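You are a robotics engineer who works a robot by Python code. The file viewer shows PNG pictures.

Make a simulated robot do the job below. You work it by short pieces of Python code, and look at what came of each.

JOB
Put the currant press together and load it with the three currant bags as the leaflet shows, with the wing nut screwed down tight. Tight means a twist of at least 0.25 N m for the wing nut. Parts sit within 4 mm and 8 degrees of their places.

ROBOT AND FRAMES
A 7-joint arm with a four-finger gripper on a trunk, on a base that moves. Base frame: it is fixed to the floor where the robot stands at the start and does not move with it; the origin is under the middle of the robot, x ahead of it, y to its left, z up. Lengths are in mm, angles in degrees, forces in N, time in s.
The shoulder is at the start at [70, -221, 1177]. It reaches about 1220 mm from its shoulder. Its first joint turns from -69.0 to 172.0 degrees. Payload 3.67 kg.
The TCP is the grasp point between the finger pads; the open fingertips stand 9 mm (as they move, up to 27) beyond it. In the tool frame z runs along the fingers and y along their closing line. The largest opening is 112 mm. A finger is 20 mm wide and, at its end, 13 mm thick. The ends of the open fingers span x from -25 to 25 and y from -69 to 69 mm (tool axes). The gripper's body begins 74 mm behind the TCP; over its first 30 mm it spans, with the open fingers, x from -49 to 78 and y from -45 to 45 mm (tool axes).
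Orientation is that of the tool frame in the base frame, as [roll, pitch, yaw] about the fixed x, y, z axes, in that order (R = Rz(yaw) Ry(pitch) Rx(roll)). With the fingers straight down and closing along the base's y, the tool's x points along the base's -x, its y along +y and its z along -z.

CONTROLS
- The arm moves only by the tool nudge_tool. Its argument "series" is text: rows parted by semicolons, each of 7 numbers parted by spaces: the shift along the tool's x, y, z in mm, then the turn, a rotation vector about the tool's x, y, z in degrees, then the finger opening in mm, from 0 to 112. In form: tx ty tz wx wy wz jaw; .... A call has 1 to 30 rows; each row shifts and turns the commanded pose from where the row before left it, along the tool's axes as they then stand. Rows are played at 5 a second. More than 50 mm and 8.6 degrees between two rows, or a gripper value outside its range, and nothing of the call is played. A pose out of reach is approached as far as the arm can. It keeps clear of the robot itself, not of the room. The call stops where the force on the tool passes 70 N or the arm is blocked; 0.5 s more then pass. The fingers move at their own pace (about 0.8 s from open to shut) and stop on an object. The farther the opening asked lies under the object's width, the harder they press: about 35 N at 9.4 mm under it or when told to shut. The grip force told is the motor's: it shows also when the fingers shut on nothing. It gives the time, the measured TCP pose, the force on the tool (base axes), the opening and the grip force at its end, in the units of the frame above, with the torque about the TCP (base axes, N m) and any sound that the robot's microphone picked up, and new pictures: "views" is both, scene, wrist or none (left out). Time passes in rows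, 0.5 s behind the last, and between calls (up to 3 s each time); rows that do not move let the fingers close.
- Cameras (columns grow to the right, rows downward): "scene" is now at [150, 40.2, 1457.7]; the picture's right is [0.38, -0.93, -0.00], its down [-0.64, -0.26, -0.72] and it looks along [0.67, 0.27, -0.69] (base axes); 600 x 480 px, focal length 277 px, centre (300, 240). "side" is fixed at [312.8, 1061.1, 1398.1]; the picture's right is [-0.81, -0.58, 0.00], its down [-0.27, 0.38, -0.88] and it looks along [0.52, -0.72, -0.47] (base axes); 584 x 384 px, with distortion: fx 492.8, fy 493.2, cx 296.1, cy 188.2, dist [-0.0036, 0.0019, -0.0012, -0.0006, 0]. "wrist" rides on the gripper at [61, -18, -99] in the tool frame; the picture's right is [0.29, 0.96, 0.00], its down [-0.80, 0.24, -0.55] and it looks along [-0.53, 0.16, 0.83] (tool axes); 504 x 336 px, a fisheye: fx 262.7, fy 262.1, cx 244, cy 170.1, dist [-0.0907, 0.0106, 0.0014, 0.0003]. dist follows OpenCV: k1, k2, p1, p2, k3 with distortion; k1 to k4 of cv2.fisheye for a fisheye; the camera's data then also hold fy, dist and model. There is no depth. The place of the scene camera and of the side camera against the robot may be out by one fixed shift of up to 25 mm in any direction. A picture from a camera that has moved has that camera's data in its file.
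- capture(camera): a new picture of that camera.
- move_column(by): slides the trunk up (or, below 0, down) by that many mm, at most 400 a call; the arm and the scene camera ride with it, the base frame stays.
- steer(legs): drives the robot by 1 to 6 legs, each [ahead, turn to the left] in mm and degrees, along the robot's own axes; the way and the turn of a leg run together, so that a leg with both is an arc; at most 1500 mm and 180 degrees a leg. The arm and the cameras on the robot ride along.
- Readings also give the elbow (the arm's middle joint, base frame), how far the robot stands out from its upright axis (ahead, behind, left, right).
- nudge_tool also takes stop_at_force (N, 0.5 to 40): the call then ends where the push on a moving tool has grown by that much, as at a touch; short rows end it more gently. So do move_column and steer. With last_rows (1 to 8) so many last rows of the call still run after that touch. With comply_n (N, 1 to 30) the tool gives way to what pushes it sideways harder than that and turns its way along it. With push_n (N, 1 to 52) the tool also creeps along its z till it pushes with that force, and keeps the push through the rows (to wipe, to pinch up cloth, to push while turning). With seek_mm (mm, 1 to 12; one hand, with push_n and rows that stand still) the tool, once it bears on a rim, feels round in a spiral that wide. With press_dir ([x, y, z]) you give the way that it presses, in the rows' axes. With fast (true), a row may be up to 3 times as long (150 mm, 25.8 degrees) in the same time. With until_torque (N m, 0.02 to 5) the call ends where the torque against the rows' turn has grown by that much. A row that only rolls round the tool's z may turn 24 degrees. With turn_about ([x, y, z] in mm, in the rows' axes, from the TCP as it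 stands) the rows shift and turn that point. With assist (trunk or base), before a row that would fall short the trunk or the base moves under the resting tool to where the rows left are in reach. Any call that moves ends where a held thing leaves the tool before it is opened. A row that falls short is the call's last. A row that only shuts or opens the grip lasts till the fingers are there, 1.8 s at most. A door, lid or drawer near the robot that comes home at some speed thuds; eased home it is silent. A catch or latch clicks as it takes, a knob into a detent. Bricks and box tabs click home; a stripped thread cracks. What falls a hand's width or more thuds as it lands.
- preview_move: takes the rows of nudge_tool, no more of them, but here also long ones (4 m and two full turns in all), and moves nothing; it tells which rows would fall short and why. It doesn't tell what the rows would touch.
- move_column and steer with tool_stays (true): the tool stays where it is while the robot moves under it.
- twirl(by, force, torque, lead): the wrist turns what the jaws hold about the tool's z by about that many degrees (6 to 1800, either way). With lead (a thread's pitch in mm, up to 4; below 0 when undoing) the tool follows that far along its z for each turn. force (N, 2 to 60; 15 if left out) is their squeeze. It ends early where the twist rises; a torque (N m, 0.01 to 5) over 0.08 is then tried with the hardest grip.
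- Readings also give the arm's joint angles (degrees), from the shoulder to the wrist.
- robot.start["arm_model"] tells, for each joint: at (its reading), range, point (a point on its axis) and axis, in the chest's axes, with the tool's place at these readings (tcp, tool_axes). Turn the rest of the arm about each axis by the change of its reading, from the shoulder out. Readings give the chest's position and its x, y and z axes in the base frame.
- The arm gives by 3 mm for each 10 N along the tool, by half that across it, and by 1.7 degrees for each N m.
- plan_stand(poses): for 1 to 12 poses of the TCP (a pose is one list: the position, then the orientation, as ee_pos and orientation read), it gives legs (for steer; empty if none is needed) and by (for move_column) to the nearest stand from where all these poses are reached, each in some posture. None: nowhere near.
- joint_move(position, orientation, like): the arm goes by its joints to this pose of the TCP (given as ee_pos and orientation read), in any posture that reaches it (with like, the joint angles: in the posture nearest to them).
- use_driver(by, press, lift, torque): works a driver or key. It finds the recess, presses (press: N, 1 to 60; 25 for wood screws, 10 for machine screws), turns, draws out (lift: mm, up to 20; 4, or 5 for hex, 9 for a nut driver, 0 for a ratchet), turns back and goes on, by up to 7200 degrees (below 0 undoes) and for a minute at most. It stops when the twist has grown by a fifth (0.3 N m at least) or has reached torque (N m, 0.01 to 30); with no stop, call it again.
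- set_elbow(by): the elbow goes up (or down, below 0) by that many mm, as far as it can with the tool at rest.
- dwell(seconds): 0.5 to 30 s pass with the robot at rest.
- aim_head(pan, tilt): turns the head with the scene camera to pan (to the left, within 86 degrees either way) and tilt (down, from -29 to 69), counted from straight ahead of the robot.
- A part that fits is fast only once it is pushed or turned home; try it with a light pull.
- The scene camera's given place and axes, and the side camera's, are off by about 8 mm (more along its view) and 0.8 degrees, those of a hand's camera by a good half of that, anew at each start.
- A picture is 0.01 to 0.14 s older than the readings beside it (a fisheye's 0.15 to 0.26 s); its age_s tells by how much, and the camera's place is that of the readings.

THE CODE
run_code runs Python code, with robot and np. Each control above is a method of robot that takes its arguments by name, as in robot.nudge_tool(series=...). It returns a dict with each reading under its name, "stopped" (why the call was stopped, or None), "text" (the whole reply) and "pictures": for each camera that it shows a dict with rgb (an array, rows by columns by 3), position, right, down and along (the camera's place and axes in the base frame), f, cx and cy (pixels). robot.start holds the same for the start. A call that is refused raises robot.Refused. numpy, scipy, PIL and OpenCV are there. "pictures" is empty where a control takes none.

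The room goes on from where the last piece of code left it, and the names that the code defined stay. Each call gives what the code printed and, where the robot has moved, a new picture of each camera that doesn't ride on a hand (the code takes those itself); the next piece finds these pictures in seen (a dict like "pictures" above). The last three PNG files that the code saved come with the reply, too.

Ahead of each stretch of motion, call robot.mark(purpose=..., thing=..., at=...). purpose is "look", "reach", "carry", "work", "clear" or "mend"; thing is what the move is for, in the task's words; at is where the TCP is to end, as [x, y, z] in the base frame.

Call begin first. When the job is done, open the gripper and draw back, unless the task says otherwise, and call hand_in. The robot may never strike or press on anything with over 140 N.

Request:
begin()

```text
The code runs in /workdir/runs/start0.
time_s: 0.0
ee_pos: [484.6, 234.0, 1151.1]
orientation: [179.9, 0.1, 179.9]
wrist_force: [-0.3, 0.2, 0.0]
torque: [-0.01, -0.01, -0.05]
grip_width: 112.0
grip_force: 0.0
joint angles: [122.8, 5.9, 83.2, 108.2, 120.6, 77.9, -83.0]
elbow: [510.5, -236.8, 1455.7]
trunk travel left (down, up): [-625.0, 215.0]
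robot x, y, heading: [-1.9, -4.3, -0.0]
stands out: [595.0, 280.0, 313.0, 314.0]
chest position: [-0.4, -0.3, 1177.7]
chest axes: [[1.0, 0.0, -0.0002], [0.0, 1.0, 0.0001], [0.0002, -0.0001, 1.0]]
head pan, tilt: [22.1, 44.0]
at 0 s; pictures: scene, side
```

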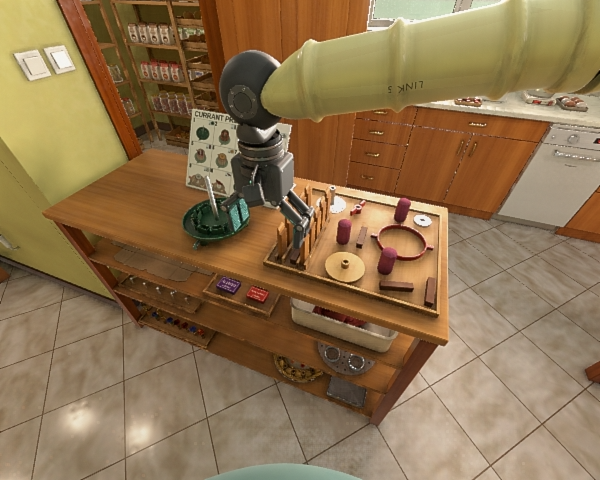

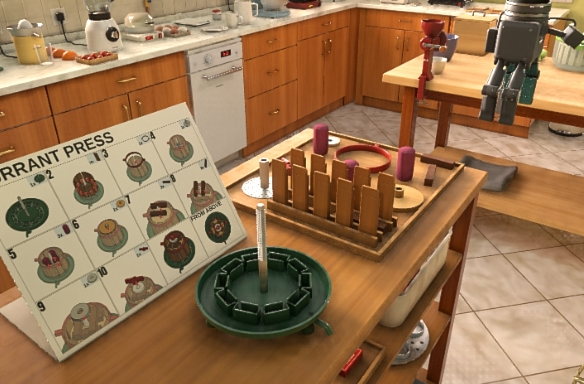

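```python
from PIL import Image
import cv2, json
print(robot.start.keys())
print(robot.start['arm_model'])
for k,p in robot.start['pictures'].items():
    print(k,{a:(b if a!='rgb' else b.shape) for a,b in p.items()})
def sv(p,name,box=None,s=3):
    im=Image.fromarray(p['rgb'] if isinstance(p,dict) else p)
    if box: im=im.crop(box)
    im=im.resize((int(im.width*s),int(im.height*s)),Image.LANCZOS); im.save(name)
w=robot.capture(camera='wrist')
print(w.keys())
w0=w['pictures']['wrist']
print({a:(b if a!='rgb' else b.shape) for a,b in w0.items()})
sv(w0,'w.png',s=2.5)
S0=robot.start['pictures']['scene']; D0=robot.start['pictures']['side']
sv(D0,'a.png',(0,90,260,370),5)
sv(S0,'b.png',(170,90,460,330),5)
```

```text
dict_keys(['stopped', 'text', 'time_s', 'ee_pos', 'orientation', 'wrist_force', 'torque', 'grip_width', 'grip_force', 'joint angles', 'elbow', 'trunk travel left (down, up)', 'robot x, y, heading', 'stands out', 'chest position', 'chest axes', 'head pan, tilt', 'pictures', 'arm_model'])
{'at': [122.82, 5.88, 83.2, 108.15, 120.64, 77.87, -83.04], 'range': [[-66.0, 170.0], [-23.0, 147.0], [-147.0, 147.0], [2.0, 144.0], [-164.0, 164.0], [-115.0, 115.0], [-172.0, 172.0]], 'point': [[69.8, -136.0, 0.1], [69.8, -221.3, 0.1], [200.2, -237.3, 84.3], [509.9, -238.4, 279.0], [522.5, -81.7, 264.9], [483.9, 235.1, 196.3], [483.9, 235.1, 141.3]], 'axis': [[0.0, -1.0, 0.0001], [0.5422, -0.0001, -0.8403], [0.8358, -0.1023, 0.5393], [-0.5282, 0.1178, 0.8409], [-0.1183, 0.9705, -0.2103], [-0.9926, -0.1211, -0.0004], [0.0004, -0.0001, -1.0]], 'slides': [False, False, False, False, False, False, False], 'tcp': [484.0, 235.1, -25.2], 'tool_axes': [[-1.0, 0.0001, -0.0004], [0.0001, 1.0, -0.0001], [0.0004, -0.0001, -1.0]]}
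scene {'position': array([ 150. ,   40.2, 1457.7]), 'right': array([ 3.756e-01, -9.268e-01, -2.000e-04]), 'down': array([-0.6441, -0.2609, -0.7191]), 'along': array([ 0.6664,  0.2702, -0.6949]), 'f': 277.3, 'cx': 300.0, 'cy': 240.0, 'age_s': 0.07, 'rgb': (480, 600, 3)}
wrist {'position': array([ 423.5,  217. , 1250.9]), 'right': array([-0.2874,  0.9578,  0.    ]), 'down': array([0.7984, 0.2395, 0.5524]), 'along': array([ 0.5291,  0.1587, -0.8335]), 'f': 262.7, 'cx': 244.0, 'cy': 170.1, 'fy': 262.1, 'dist': array([-0.0907,  0.0106,  0.0014,  0.0003]), 'model': 'fisheye', 'age_s': 0.206, 'rgb': (336, 504, 3)}
side {'position': array([ 312.8, 1061.1, 1398.1]), 'right': array([-0.812 , -0.5836,  0.    ]), 'down': array([-0.272 ,  0.3785, -0.8847]), 'along': array([ 0.5163, -0.7184, -0.4661]), 'f': 492.8, 'cx': 296.1, 'cy': 188.2, 'fy': 493.2, 'dist': array([-0.0036,  0.0019, -0.0012, -0.0006,  0.    ]), 'model': 'radial', 'age_s': 0.066, 'rgb': (384, 584, 3)}
dict_keys(['stopped', 'text', 'taken', 'pictures'])
{'position': array([ 423.5,  217. , 1250.9]), 'right': array([-0.2874,  0.9578,  0.    ]), 'down': array([0.7984, 0.2395, 0.5524]), 'along': array([ 0.5291,  0.1587, -0.8335]), 'f': 262.7, 'cx': 244.0, 'cy': 170.1, 'fy': 262.1, 'dist': array([-0.0907,  0.0106,  0.0014,  0.0003]), 'model': 'fisheye', 'age_s': 0.206, 'rgb': (336, 504, 3)}
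at 0 s; pictures: w.png, a.png, b.png
```

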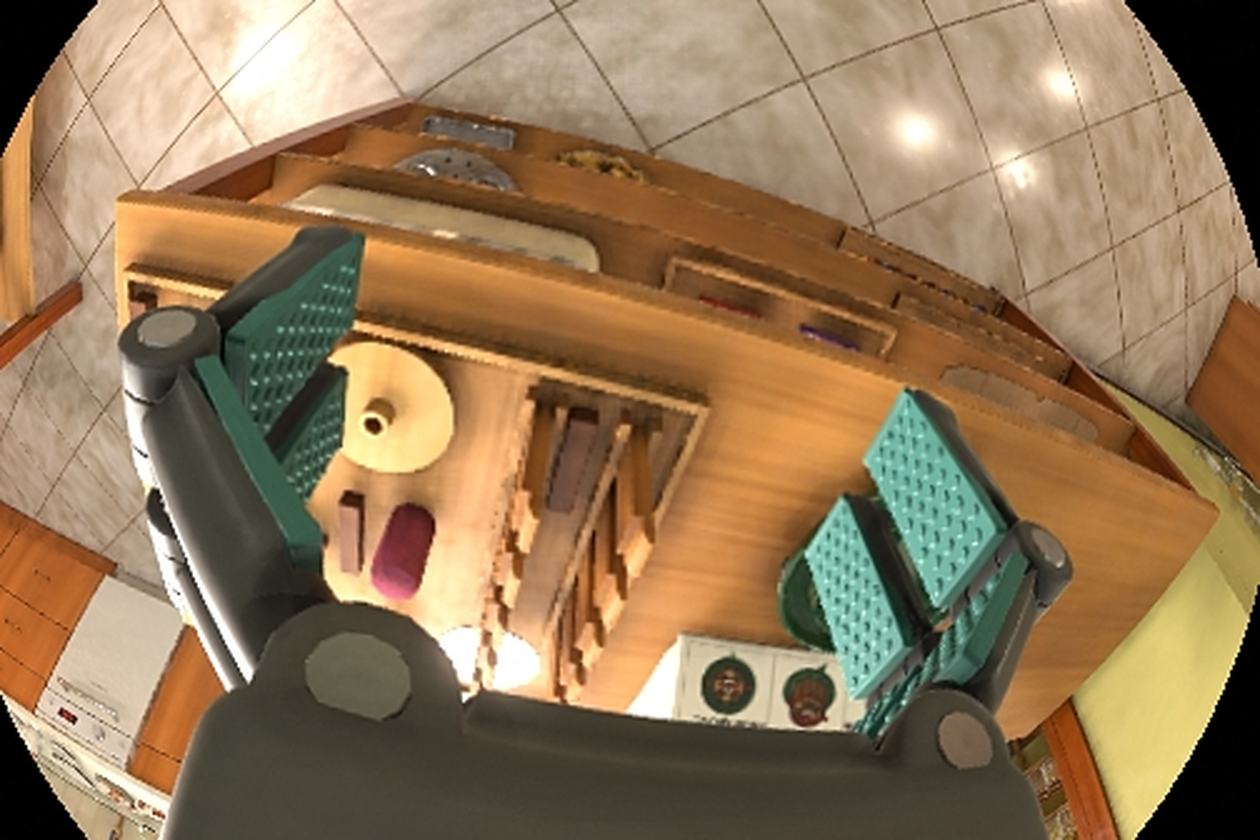

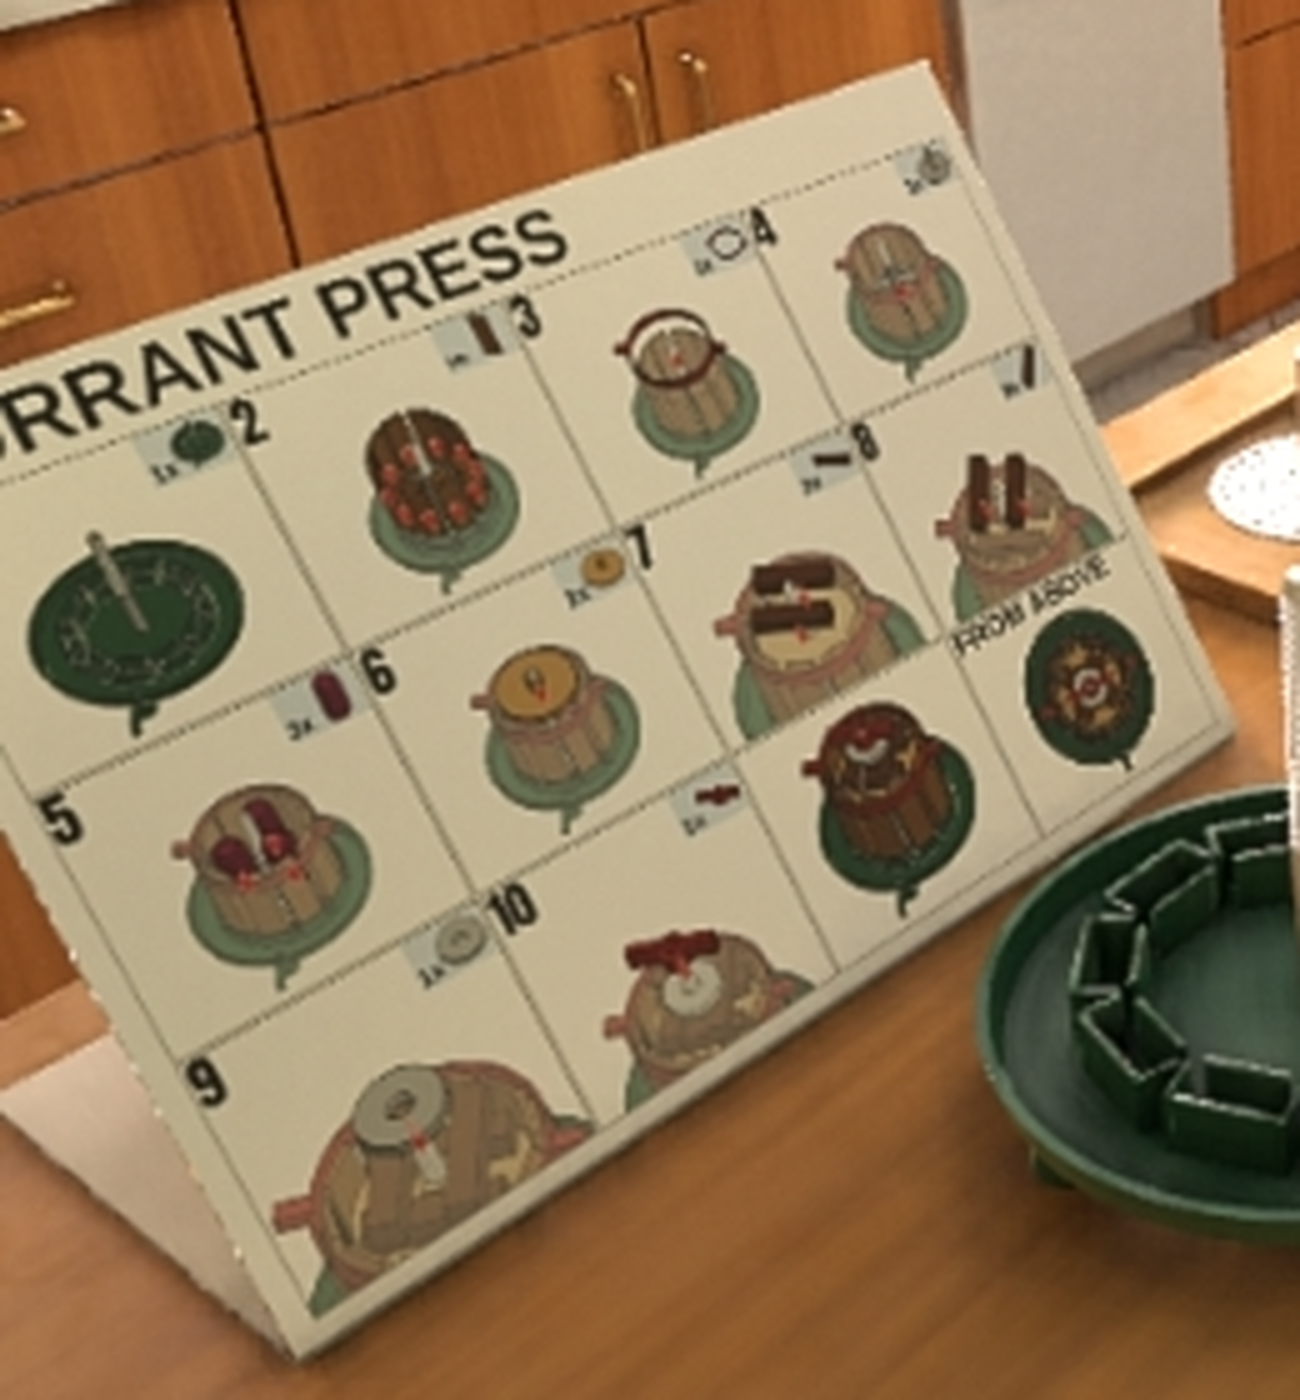

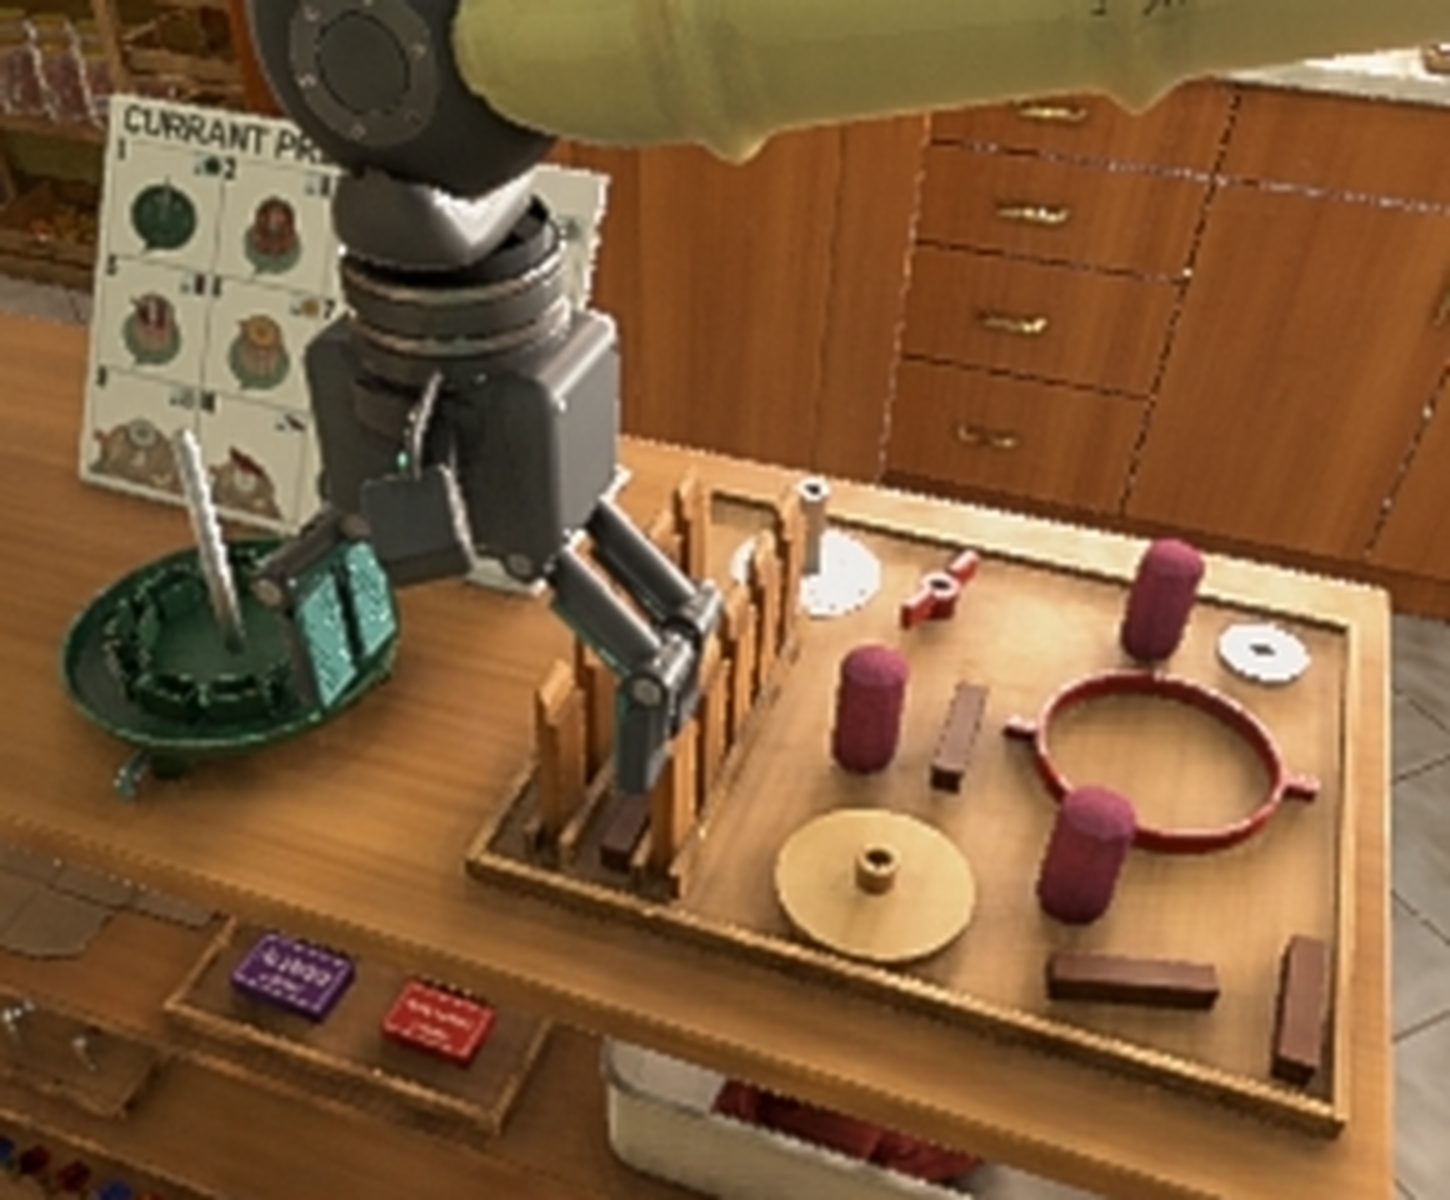

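```python
def cap(cam,n=1):
    ps=[robot.capture(camera=cam)['pictures'][cam] for i in range(n)]
    p=dict(ps[-1]); p['rgb']=np.clip(np.mean([q['rgb'].astype(float) for q in ps],0)+.5,0,255).astype(np.uint8); return p
D0=cap('side',8); S0=cap('scene',8); W0=cap('wrist',4)
# leaflet rectification
src=np.float32([[928/5,90+62/5],[1237/5,90+735/5],[297/5,90+1358/5],[-230/5,90+420/5]])-0.5
dst=np.float32([[1500,0],[1500,1250],[0,1250],[0,0]])
H=cv2.getPerspectiveTransform(src,dst)
im=cv2.warpPerspective(D0['rgb'],H,(1500,1250),flags=cv2.INTER_LANCZOS4)
Image.fromarray(im).save('a.png')
sv(D0,'b.png',(180,110,490,350),5)
```

```text
at 0 s; pictures: a.png, b.png
```

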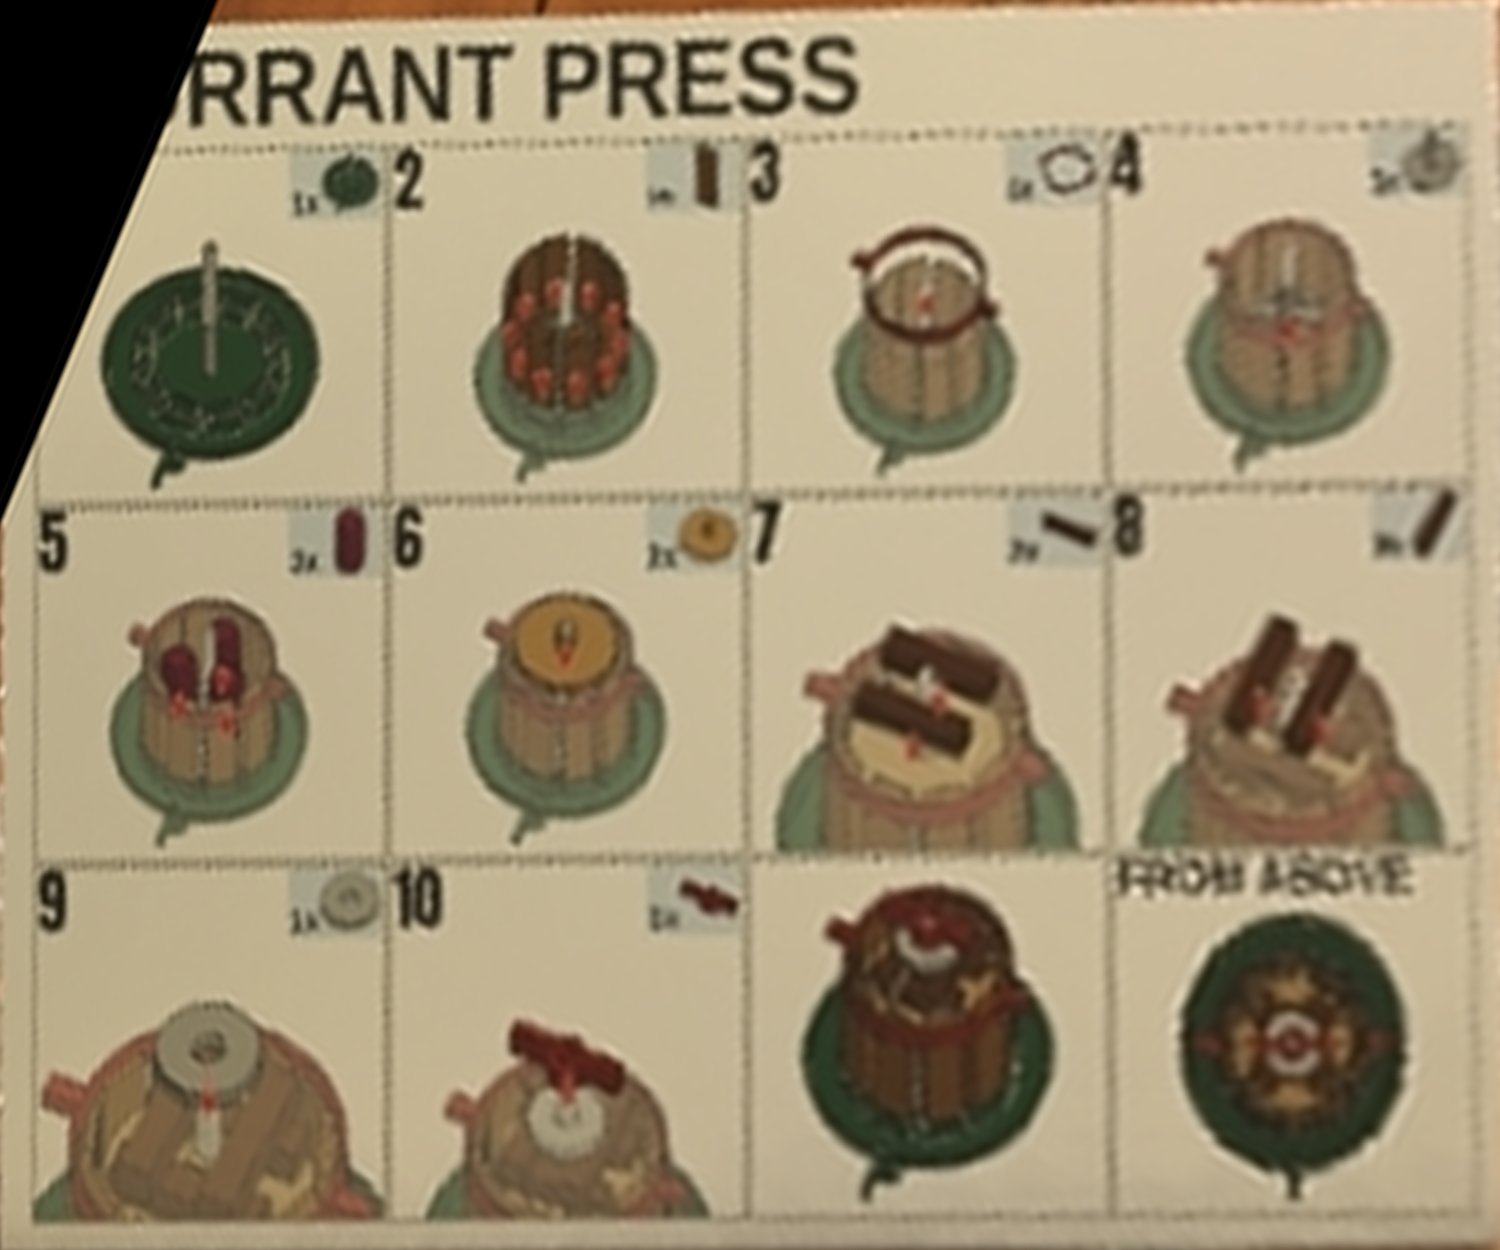

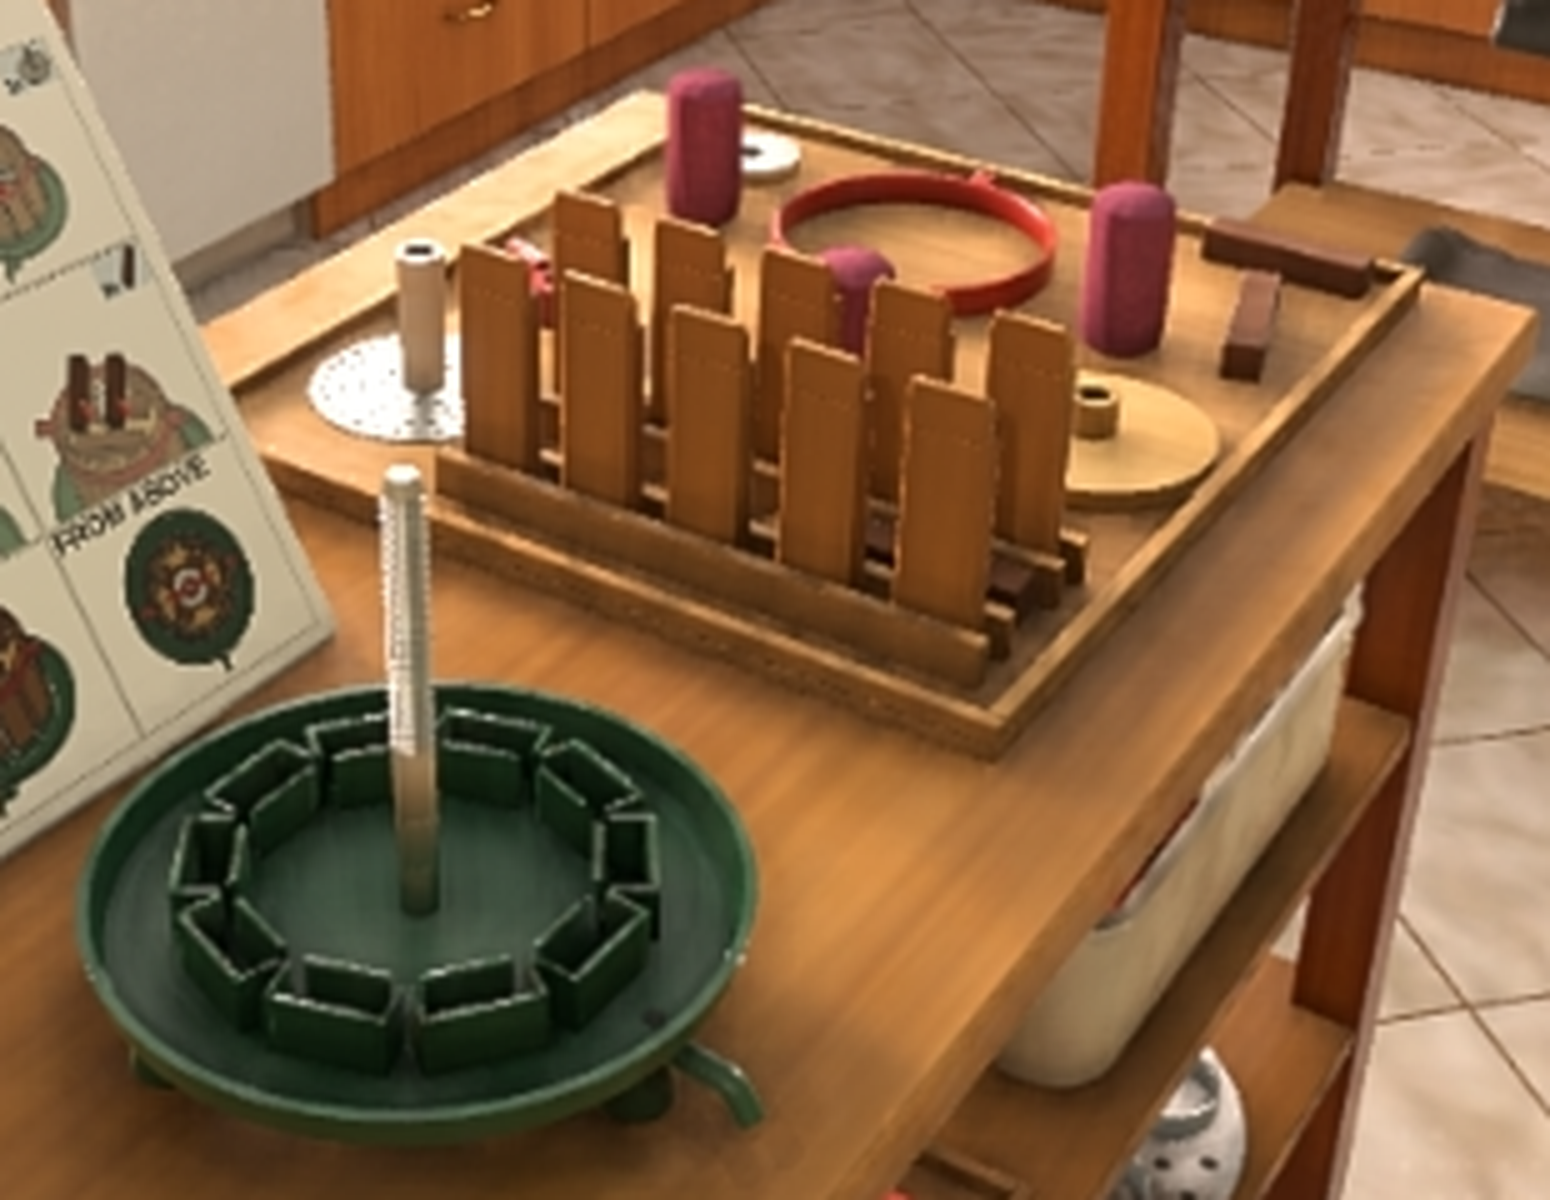

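```python
from scipy.spatial.transform import Rotation as Rot
from scipy.optimize import least_squares
from PIL import ImageDraw
np.set_printoptions(precision=1,suppress=True,linewidth=160)
def camR(p):
    R=np.array([p['right'],p['down'],p['along']],float).T
    u,s,vt=np.linalg.svd(R); return u@vt
def proj(p,X):
    X=np.atleast_2d(np.array(X,float)); c=(X-np.array(p['position']))@camR(p)
    fx=p['f']; fy=p.get('fy',fx); m=p.get('model')
    if m=='fisheye':
        r=np.hypot(c[:,0],c[:,1]); th=np.arctan2(r,c[:,2]); k=p['dist']
        td=th*(1+k[0]*th**2+k[1]*th**4+k[2]*th**6+k[3]*th**8)
        x=c[:,0]/np.maximum(r,1e-9)*td; y=c[:,1]/np.maximum(r,1e-9)*td
    else:
        x=c[:,0]/c[:,2]; y=c[:,1]/c[:,2]
        if m=='radial':
            k1,k2,p1,p2,k3=p['dist']; r2=x*x+y*y; g=1+k1*r2+k2*r2**2+k3*r2**3
            x,y=x*g+2*p1*x*y+p2*(r2+2*x*x), y*g+p1*(r2+2*y*y)+2*p2*x*y
    return np.stack([fx*x+p['cx'],fy*y+p['cy']],1)
def ray(p,u,v):
    fx=p['f']; fy=p.get('fy',fx); m=p.get('model')
    x=(u-p['cx'])/fx; y=(v-p['cy'])/fy
    if m=='fisheye':
        td=np.hypot(x,y); th=td; k=p['dist']
        for i in range(30): th=td/(1+k[0]*th**2+k[1]*th**4+k[2]*th**6+k[3]*th**8)
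        d=np.array([np.sin(th)*x/max(td,1e-9),np.sin(th)*y/max(td,1e-9),np.cos(th)])
    else:
        if m=='radial':
            k1,k2,p1,p2,k3=p['dist']; x0,y0=x,y
            for i in range(20):
                r2=x*x+y*y; g=1+k1*r2+k2*r2**2+k3*r2**3
                x,y=(x0-2*p1*x*y-p2*(r2+2*x*x))/g,(y0-p1*(r2+2*y*y)-2*p2*x*y)/g
        d=np.array([x,y,1.]); d/=np.linalg.norm(d)
    return camR(p)@d
def onz(p,u,v,z):
    d=ray(p,u,v); o=np.array(p['position'],float); return o+d*(z-o[2])/d[2]
def tri(*obs):
    A=np.zeros((3,3)); b=np.zeros(3)
    for p,u,v in obs:
        d=ray(p,u,v); M=np.eye(3)-np.outer(d,d); A+=M; b+=M@np.array(p['position'])
    X=np.linalg.solve(A,b)
    return X,[ (proj(p,X)[0]-[u,v]).round(1).tolist() for p,u,v in obs]
# continuous pixel coords: pixel i spans [i,i+1)
def zoom(p,name,box,s,pts=None,lines=None,grid=10,gamma=1):
    rgb=p['rgb']
    if gamma!=1: rgb=(255*(rgb/255.)**gamma).astype(np.uint8)
    im=Image.fromarray(rgb).crop(box); im=im.resize((int(im.width*s),int(im.height*s)),Image.BICUBIC)
    d=ImageDraw.Draw(im)
    if grid:
        for x in range((box[0]//grid+1)*grid,box[2],grid):
            d.line([((x-box[0])*s,0),((x-box[0])*s,8)],fill='yellow'); d.text(((x-box[0])*s+2,8),str(x),fill='yellow')
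        for y in range((box[1]//grid+1)*grid,box[3],grid):
            d.line([(0,(y-box[1])*s),(8,(y-box[1])*s)],fill='yellow'); d.text((10,(y-box[1])*s-5),str(y),fill='yellow')
    if pts is not None:
        for u,v in proj(p,pts):
            x=(u-box[0])*s; y=(v-box[1])*s; d.ellipse([x-2,y-2,x+2,y+2],fill='cyan')
    if lines is not None:
        for L in lines:
            q=(proj(p,L)-box[:2])*s; d.line([tuple(a) for a in q],fill='cyan',width=1)
    if name: im.save(name)
    return im
sc=lambda x,y:(S0,170+x/5,90+y/5)
sd=lambda x,y:(D0,180+x/5,110+y/5)
wr=lambda x,y:(W0,x/2.5,y/2.5)
print('spindle top',tri(sc(184,433),sd(402,473)))
print('spindle bot',tri(sc(236,648),sd(420,905)))
print('strainer top',tri(sc(813,488),sd(420,250)))
print('plate hub',tri(sc(877,858),sd(1096,392),wr(373,424)))
print('washer',tri(sc(1263,650),sd(752,151)))
print('table corner fr',tri(sd(1535,312),wr(118,198),(S0,447.5,340)))
print('tray corner fl',tri(sd(1000,722),wr(708,405),sc(468,855)))
print('bag1',tri(sc(1097,800),sd(1135,195)))
print('bag3',tri(sc(1173,550),sd(705,78)))
print('spout',tri(sc(124,792),sd(750,1120)))
zoom(S0,'a.png',(255,175,355,280),13)
zoom(D0,'b.png',(260,135,410,265),10)
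zoom(W0,'c.png',(170,130,300,300),9)
```

```text
spindle top (array([ 725.3,  571.3, 1025.1]), [[0.7, -3.0], [2.9, 5.2]])
spindle bot (array([722.9, 571.5, 861.1]), [[1.0, -2.8], [3.5, 5.1]])
strainer top (array([983.5, 249.5, 909.5]), [[0.7, -2.7], [1.9, 3.7]])
plate hub (array([699.4, 120.3, 871.1]), [[0.7, -5.2], [0.2, 2.0], [-0.4, -6.5]])
washer (array([1002. ,  -76.3,  846.7]), [[0.9, -2.8], [1.6, 3.1]])
table corner fr (array([ 581.8, -170.5,  828.1]), [[0.1, 2.3], [-0.3, -3.5], [0.9, -4.7]])
tray corner fl (array([628.3, 349.3, 850.7]), [[0.4, 2.2], [-1.1, -6.4], [0.5, -4.9]])
bag1 (array([731.4,  11.2, 919.9]), [[0.9, -2.7], [1.7, 2.7]])
bag3 (array([986.7,   1.5, 919.4]), [[0.8, -2.7], [1.4, 3.0]])
spout (array([594. , 571.2, 841.3]), [[1.2, -2.4], [3.5, 4.3]])
at 0 s; pictures: a.png, b.png, c.png
```

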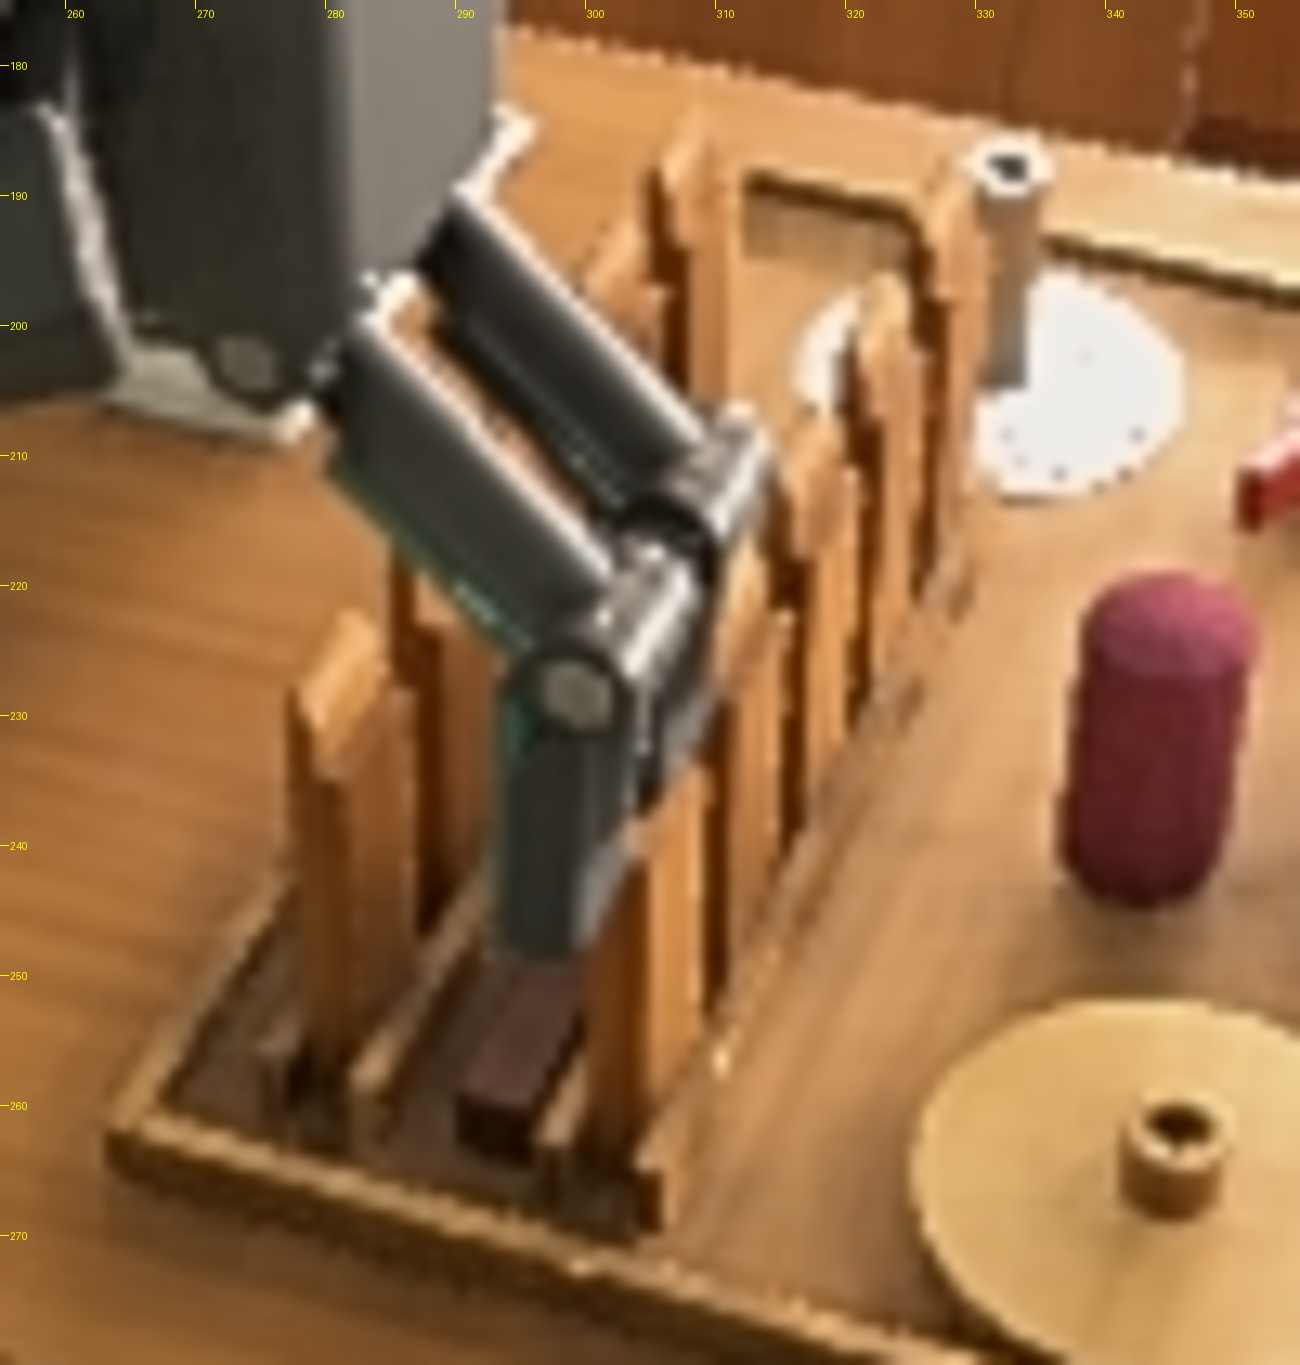

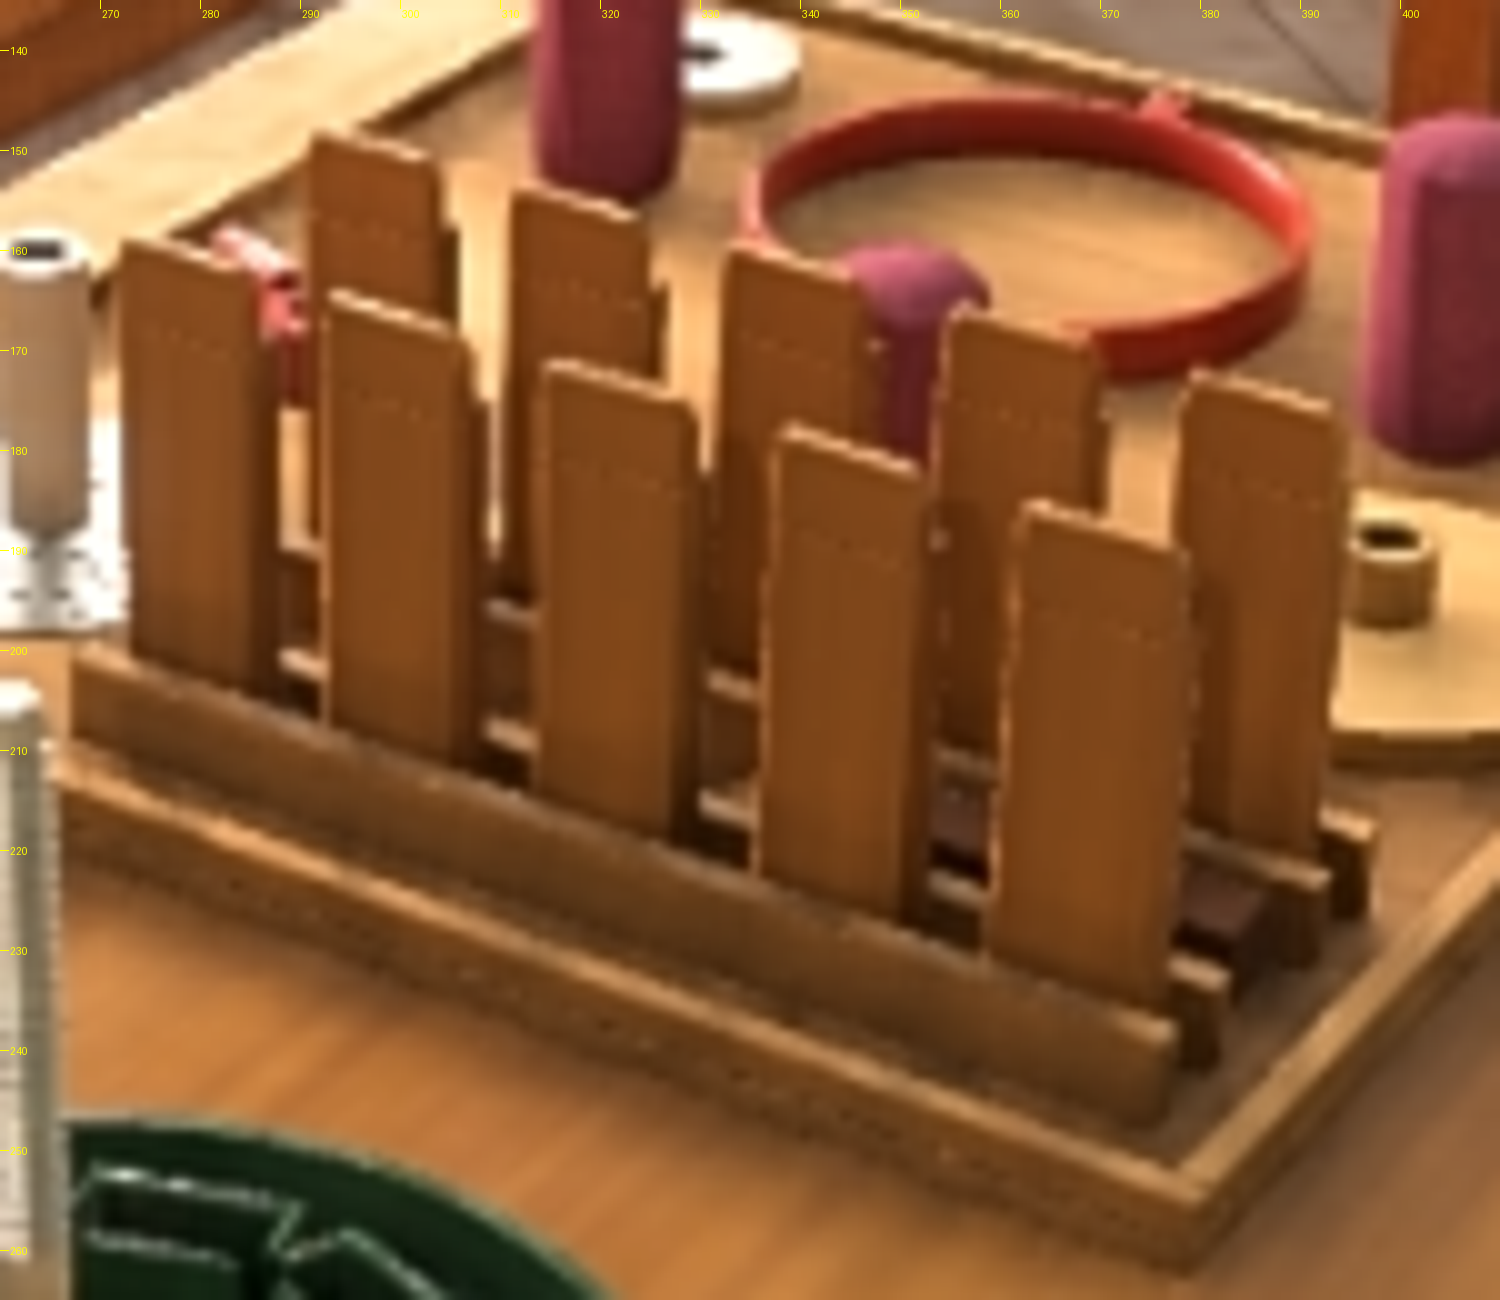

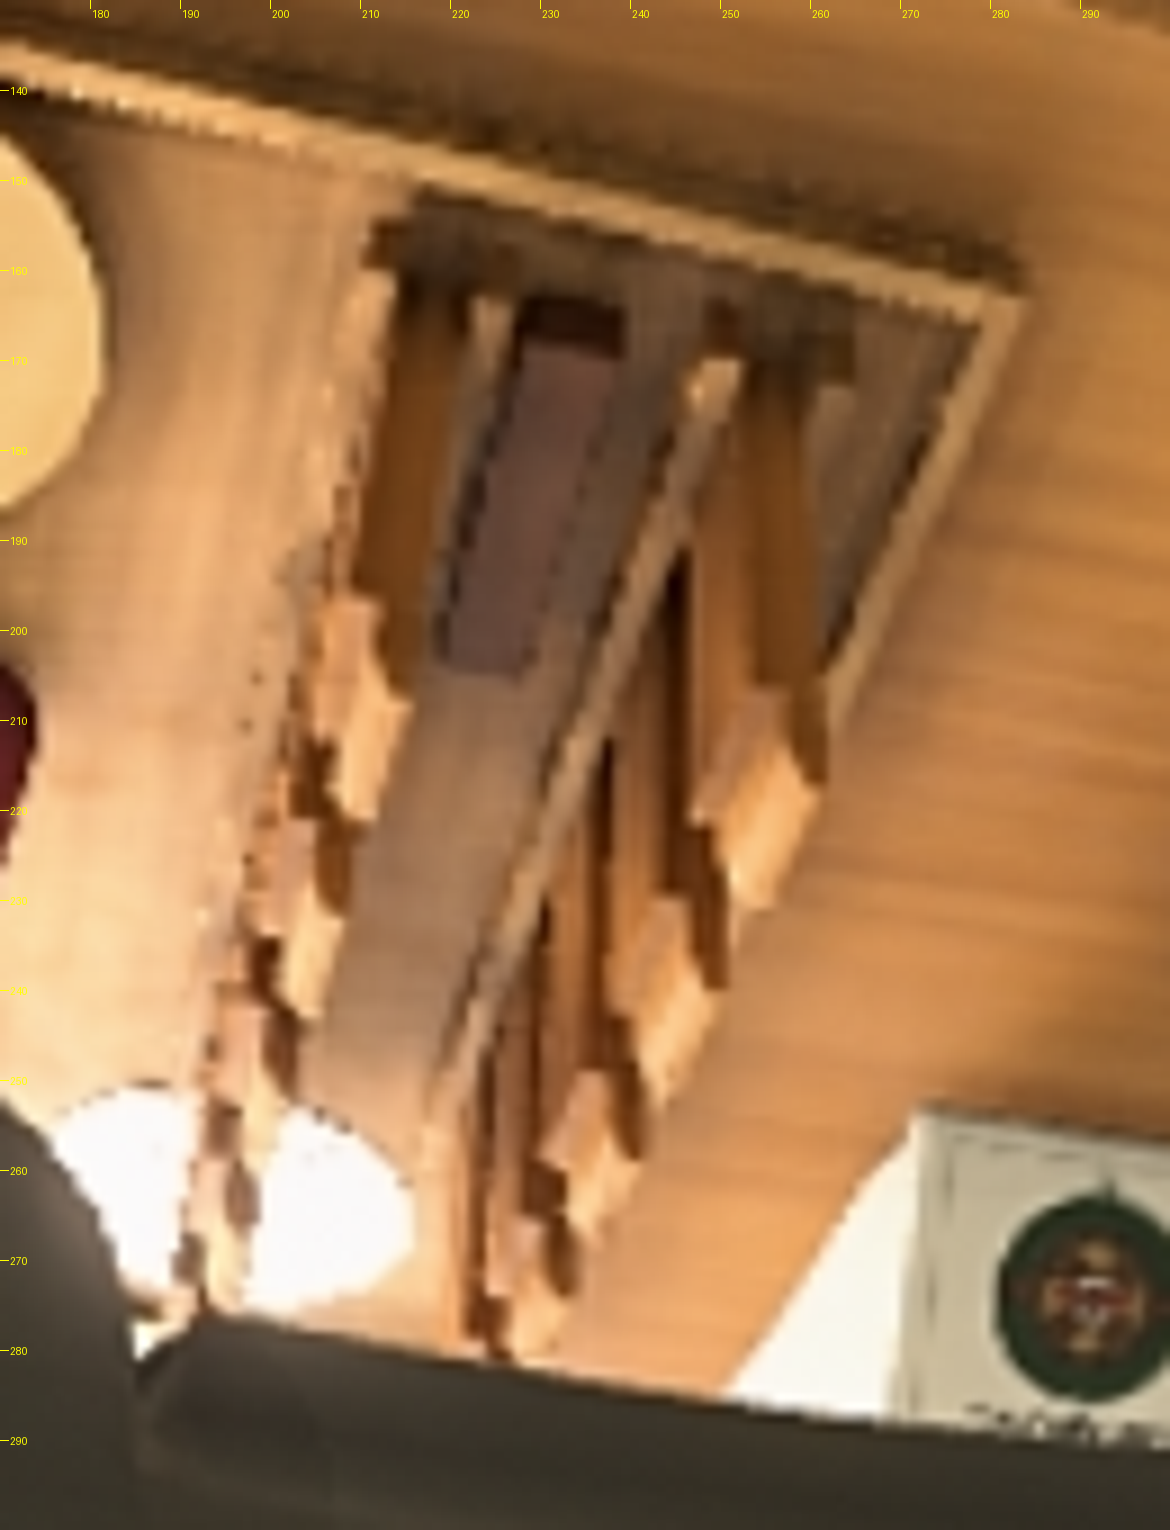

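```python
AM=robot.start['arm_model']
JA=np.array(AM['at']); JR=np.array(AM['range']); JP=np.array(AM['point']); JX=np.array(AM['axis']); JX/=np.linalg.norm(JX,axis=1)[:,None]
def fk(q,full=False):
    R=np.eye(3); t=np.zeros(3); pts=[]
    for i in range(7):
        pts.append(R@JP[i]+t)
        Ri=Rot.from_rotvec(JX[i]*np.radians(q[i]-JA[i])).as_matrix()
        t=t+R@(JP[i]-Ri@JP[i]); R=R@Ri
    P=R@np.array(AM['tcp'])+t; Rt=R@np.array(AM['tool_axes']).T
    return (P,Rt,pts) if full else (P,Rt)
def Rdown(psi):  # psi: heading of the tool's -x
    return Rot.from_euler('z',psi,degrees=True).as_matrix()@np.diag([-1.,1,-1])
def ik(P,R,q0,w=0.02):
    def f(q):
        p,r=fk(q); return np.r_[(p-P),200*Rot.from_matrix(r@R.T).as_rotvec(),w*(q-q0)]
    s=least_squares(f,np.clip(q0,JR[:,0]+1,JR[:,1]-1),bounds=(JR[:,0],JR[:,1])); return s.x,np.linalg.norm(s.fun[:6])
targets={'press':([724,571,970],-90),'stave near':([665,310,940],0),'stave far':([880,260,940],0),'stave near2':([665,310,940],-180),'washer':([1002,-76,850],-90),'block':([660,-110,850],-90),'strainer':([983,250,900],-90),'high':([724,571,1200],-90)}
for st in [(130,420,0),(150,430,10),(100,400,15),(180,450,0)]:
    print(st)
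    Rb=Rot.from_euler('z',st[2],degrees=True).as_matrix()
    for k,(P,psi) in targets.items():
        q,e=ik(Rb.T@(np.array(P)-[st[0],st[1],1177]),Rb.T@Rdown(psi),JA); print('  ',k,q,round(e,1))
def topdown(p,z,xr,yr,s):
    xs=np.arange(xr[1],xr[0],-1/s); ys=np.arange(yr[1],yr[0],-1/s)
    X,Y=np.meshgrid(xs,ys,indexing='ij'); Pp=np.stack([X.ravel(),Y.ravel(),np.full(X.size,z)],1)
    uv=proj(p,Pp)-0.5; uv[((Pp-p['position'])@np.array(p['along']))<=0]=-10
    return cv2.remap(p['rgb'],uv[:,0].reshape(X.shape).astype(np.float32),uv[:,1].reshape(X.shape).astype(np.float32),cv2.INTER_CUBIC)
Image.fromarray(np.hstack([topdown(S0,0,(-600,1400),(-600,1600),.35),topdown(W0,0,(-600,1400),(-600,1600),.35)])).save('a.png')
for n,uv in dict(leaf_tr=(186,102),leaf_br=(247,237),leaf_bl=(59.5,361.5)).items(): print(n,onz(D0,*uv,830))
print(tri((D0,185.6,102.4),(S0,291.5,125)))
```

```text
(130, 420, 0)
   press [125.9   4.7  54.  108.7 121.2  53.   -8.6] 0.0
   stave near [113.6  43.3  61.4 131.5  95.4  70.1 -97. ] 0.0
   stave far [ 109.    39.8   62.5  102.6  101.5   72.6 -122.5] 0.0
   stave near2 [149.2  -2.4  14.  131.5 164.   18.7  28.5] 0.0
   washer [102.   49.1  55.7  71.5 106.3  69.1 -73. ] 0.0
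   block [103.4  89.6  63.5 120.   83.5  78.7 -59. ] 0.0
   strainer [107.9  31.   55.   85.1 108.9  66.9 -44.6] 0.0
   high [138.   10.3  63.9 101.8 135.8  71.3 -17.8] 0.0
(150, 430, 10)
   press [128.8  15.4  48.9 117.6 117.1  51.5  -1.5] 0.0
   stave near [115.   59.   59.6 139.4  91.9  74.9 -93.2] 0.0
   stave far [ 112.6   55.8   59.4  111.5   97.7   74.8 -118.7] 0.0
   stave near2 [ 152.4   -1.7    1.3  139.4    4.   -13.  -172. ] 0.0
   washer [106.3  67.2  54.5  80.7 100.   71.1 -70.1] 0.0
   block [ 97.1 107.9  71.1 124.2  81.3  81.3 -62.7] 0.0
   strainer [111.6  47.5  52.3  95.3 103.4  68.  -39.6] 0.0
   high [142.5  20.6  58.1 110.5 135.   70.2 -12.7] 0.0
(100, 400, 15)
   press [125.9  19.6  48.6 112.1 116.4  55.4  -3.4] 0.0
   stave near [114.9  60.8  59.4 134.8  92.6  75.6 -94.5] 0.0
   stave far [ 112.2   57.2   59.2  106.5   98.3   75.5 -120. ] 0.0
   stave near2 [ 150.7   -0.7   -2.   134.8    5.8  -16.  -172. ] 0.0
   washer [105.6  68.1  54.8  76.1 101.1  71.6 -70.6] 0.0
   block [ 97.1 108.3  71.4 122.4  81.7  81.3 -59.9] 0.0
   strainer [110.7  48.8  52.3  89.6 104.6  68.9 -41.4] 0.0
   high [139.6  22.8  56.4 105.2 132.7  73.  -13.2] 0.0
(180, 450, 0)
   press [130.3   5.9  52.  117.1 120.8  48.4  -4.9] 0.0
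   stave near [114.5  48.7  60.8 138.6  93.1  71.4 -94.7] 0.0
   stave far [ 111.    45.5   61.2  110.5   99.4   72.6 -120.1] 0.0
   stave near2 [151.9  -1.8  11.5 138.6 164.   14.   26.5] 0.0
   washer [104.6  55.6  54.3  79.  103.3  68.8 -71.7] 0.0
   block [100.8  97.1  66.8 123.   82.   80.3 -63.1] 0.0
   strainer [110.3  36.8  53.6  94.1 105.9  66.  -41.3] 0.0
   high [142.1  13.6  63.3 110.1 137.2  68.5 -15.6] 0.0
leaf_tr [1671.2 -131.5  830. ]
leaf_br [898.  422.1 830. ]
leaf_bl [905.  838.6 830. ]
(array([1031.9,  427.9, 1087.6]), [[1.6, 4.2], [0.3, -2.7]])
at 0 s; pictures: a.png
```

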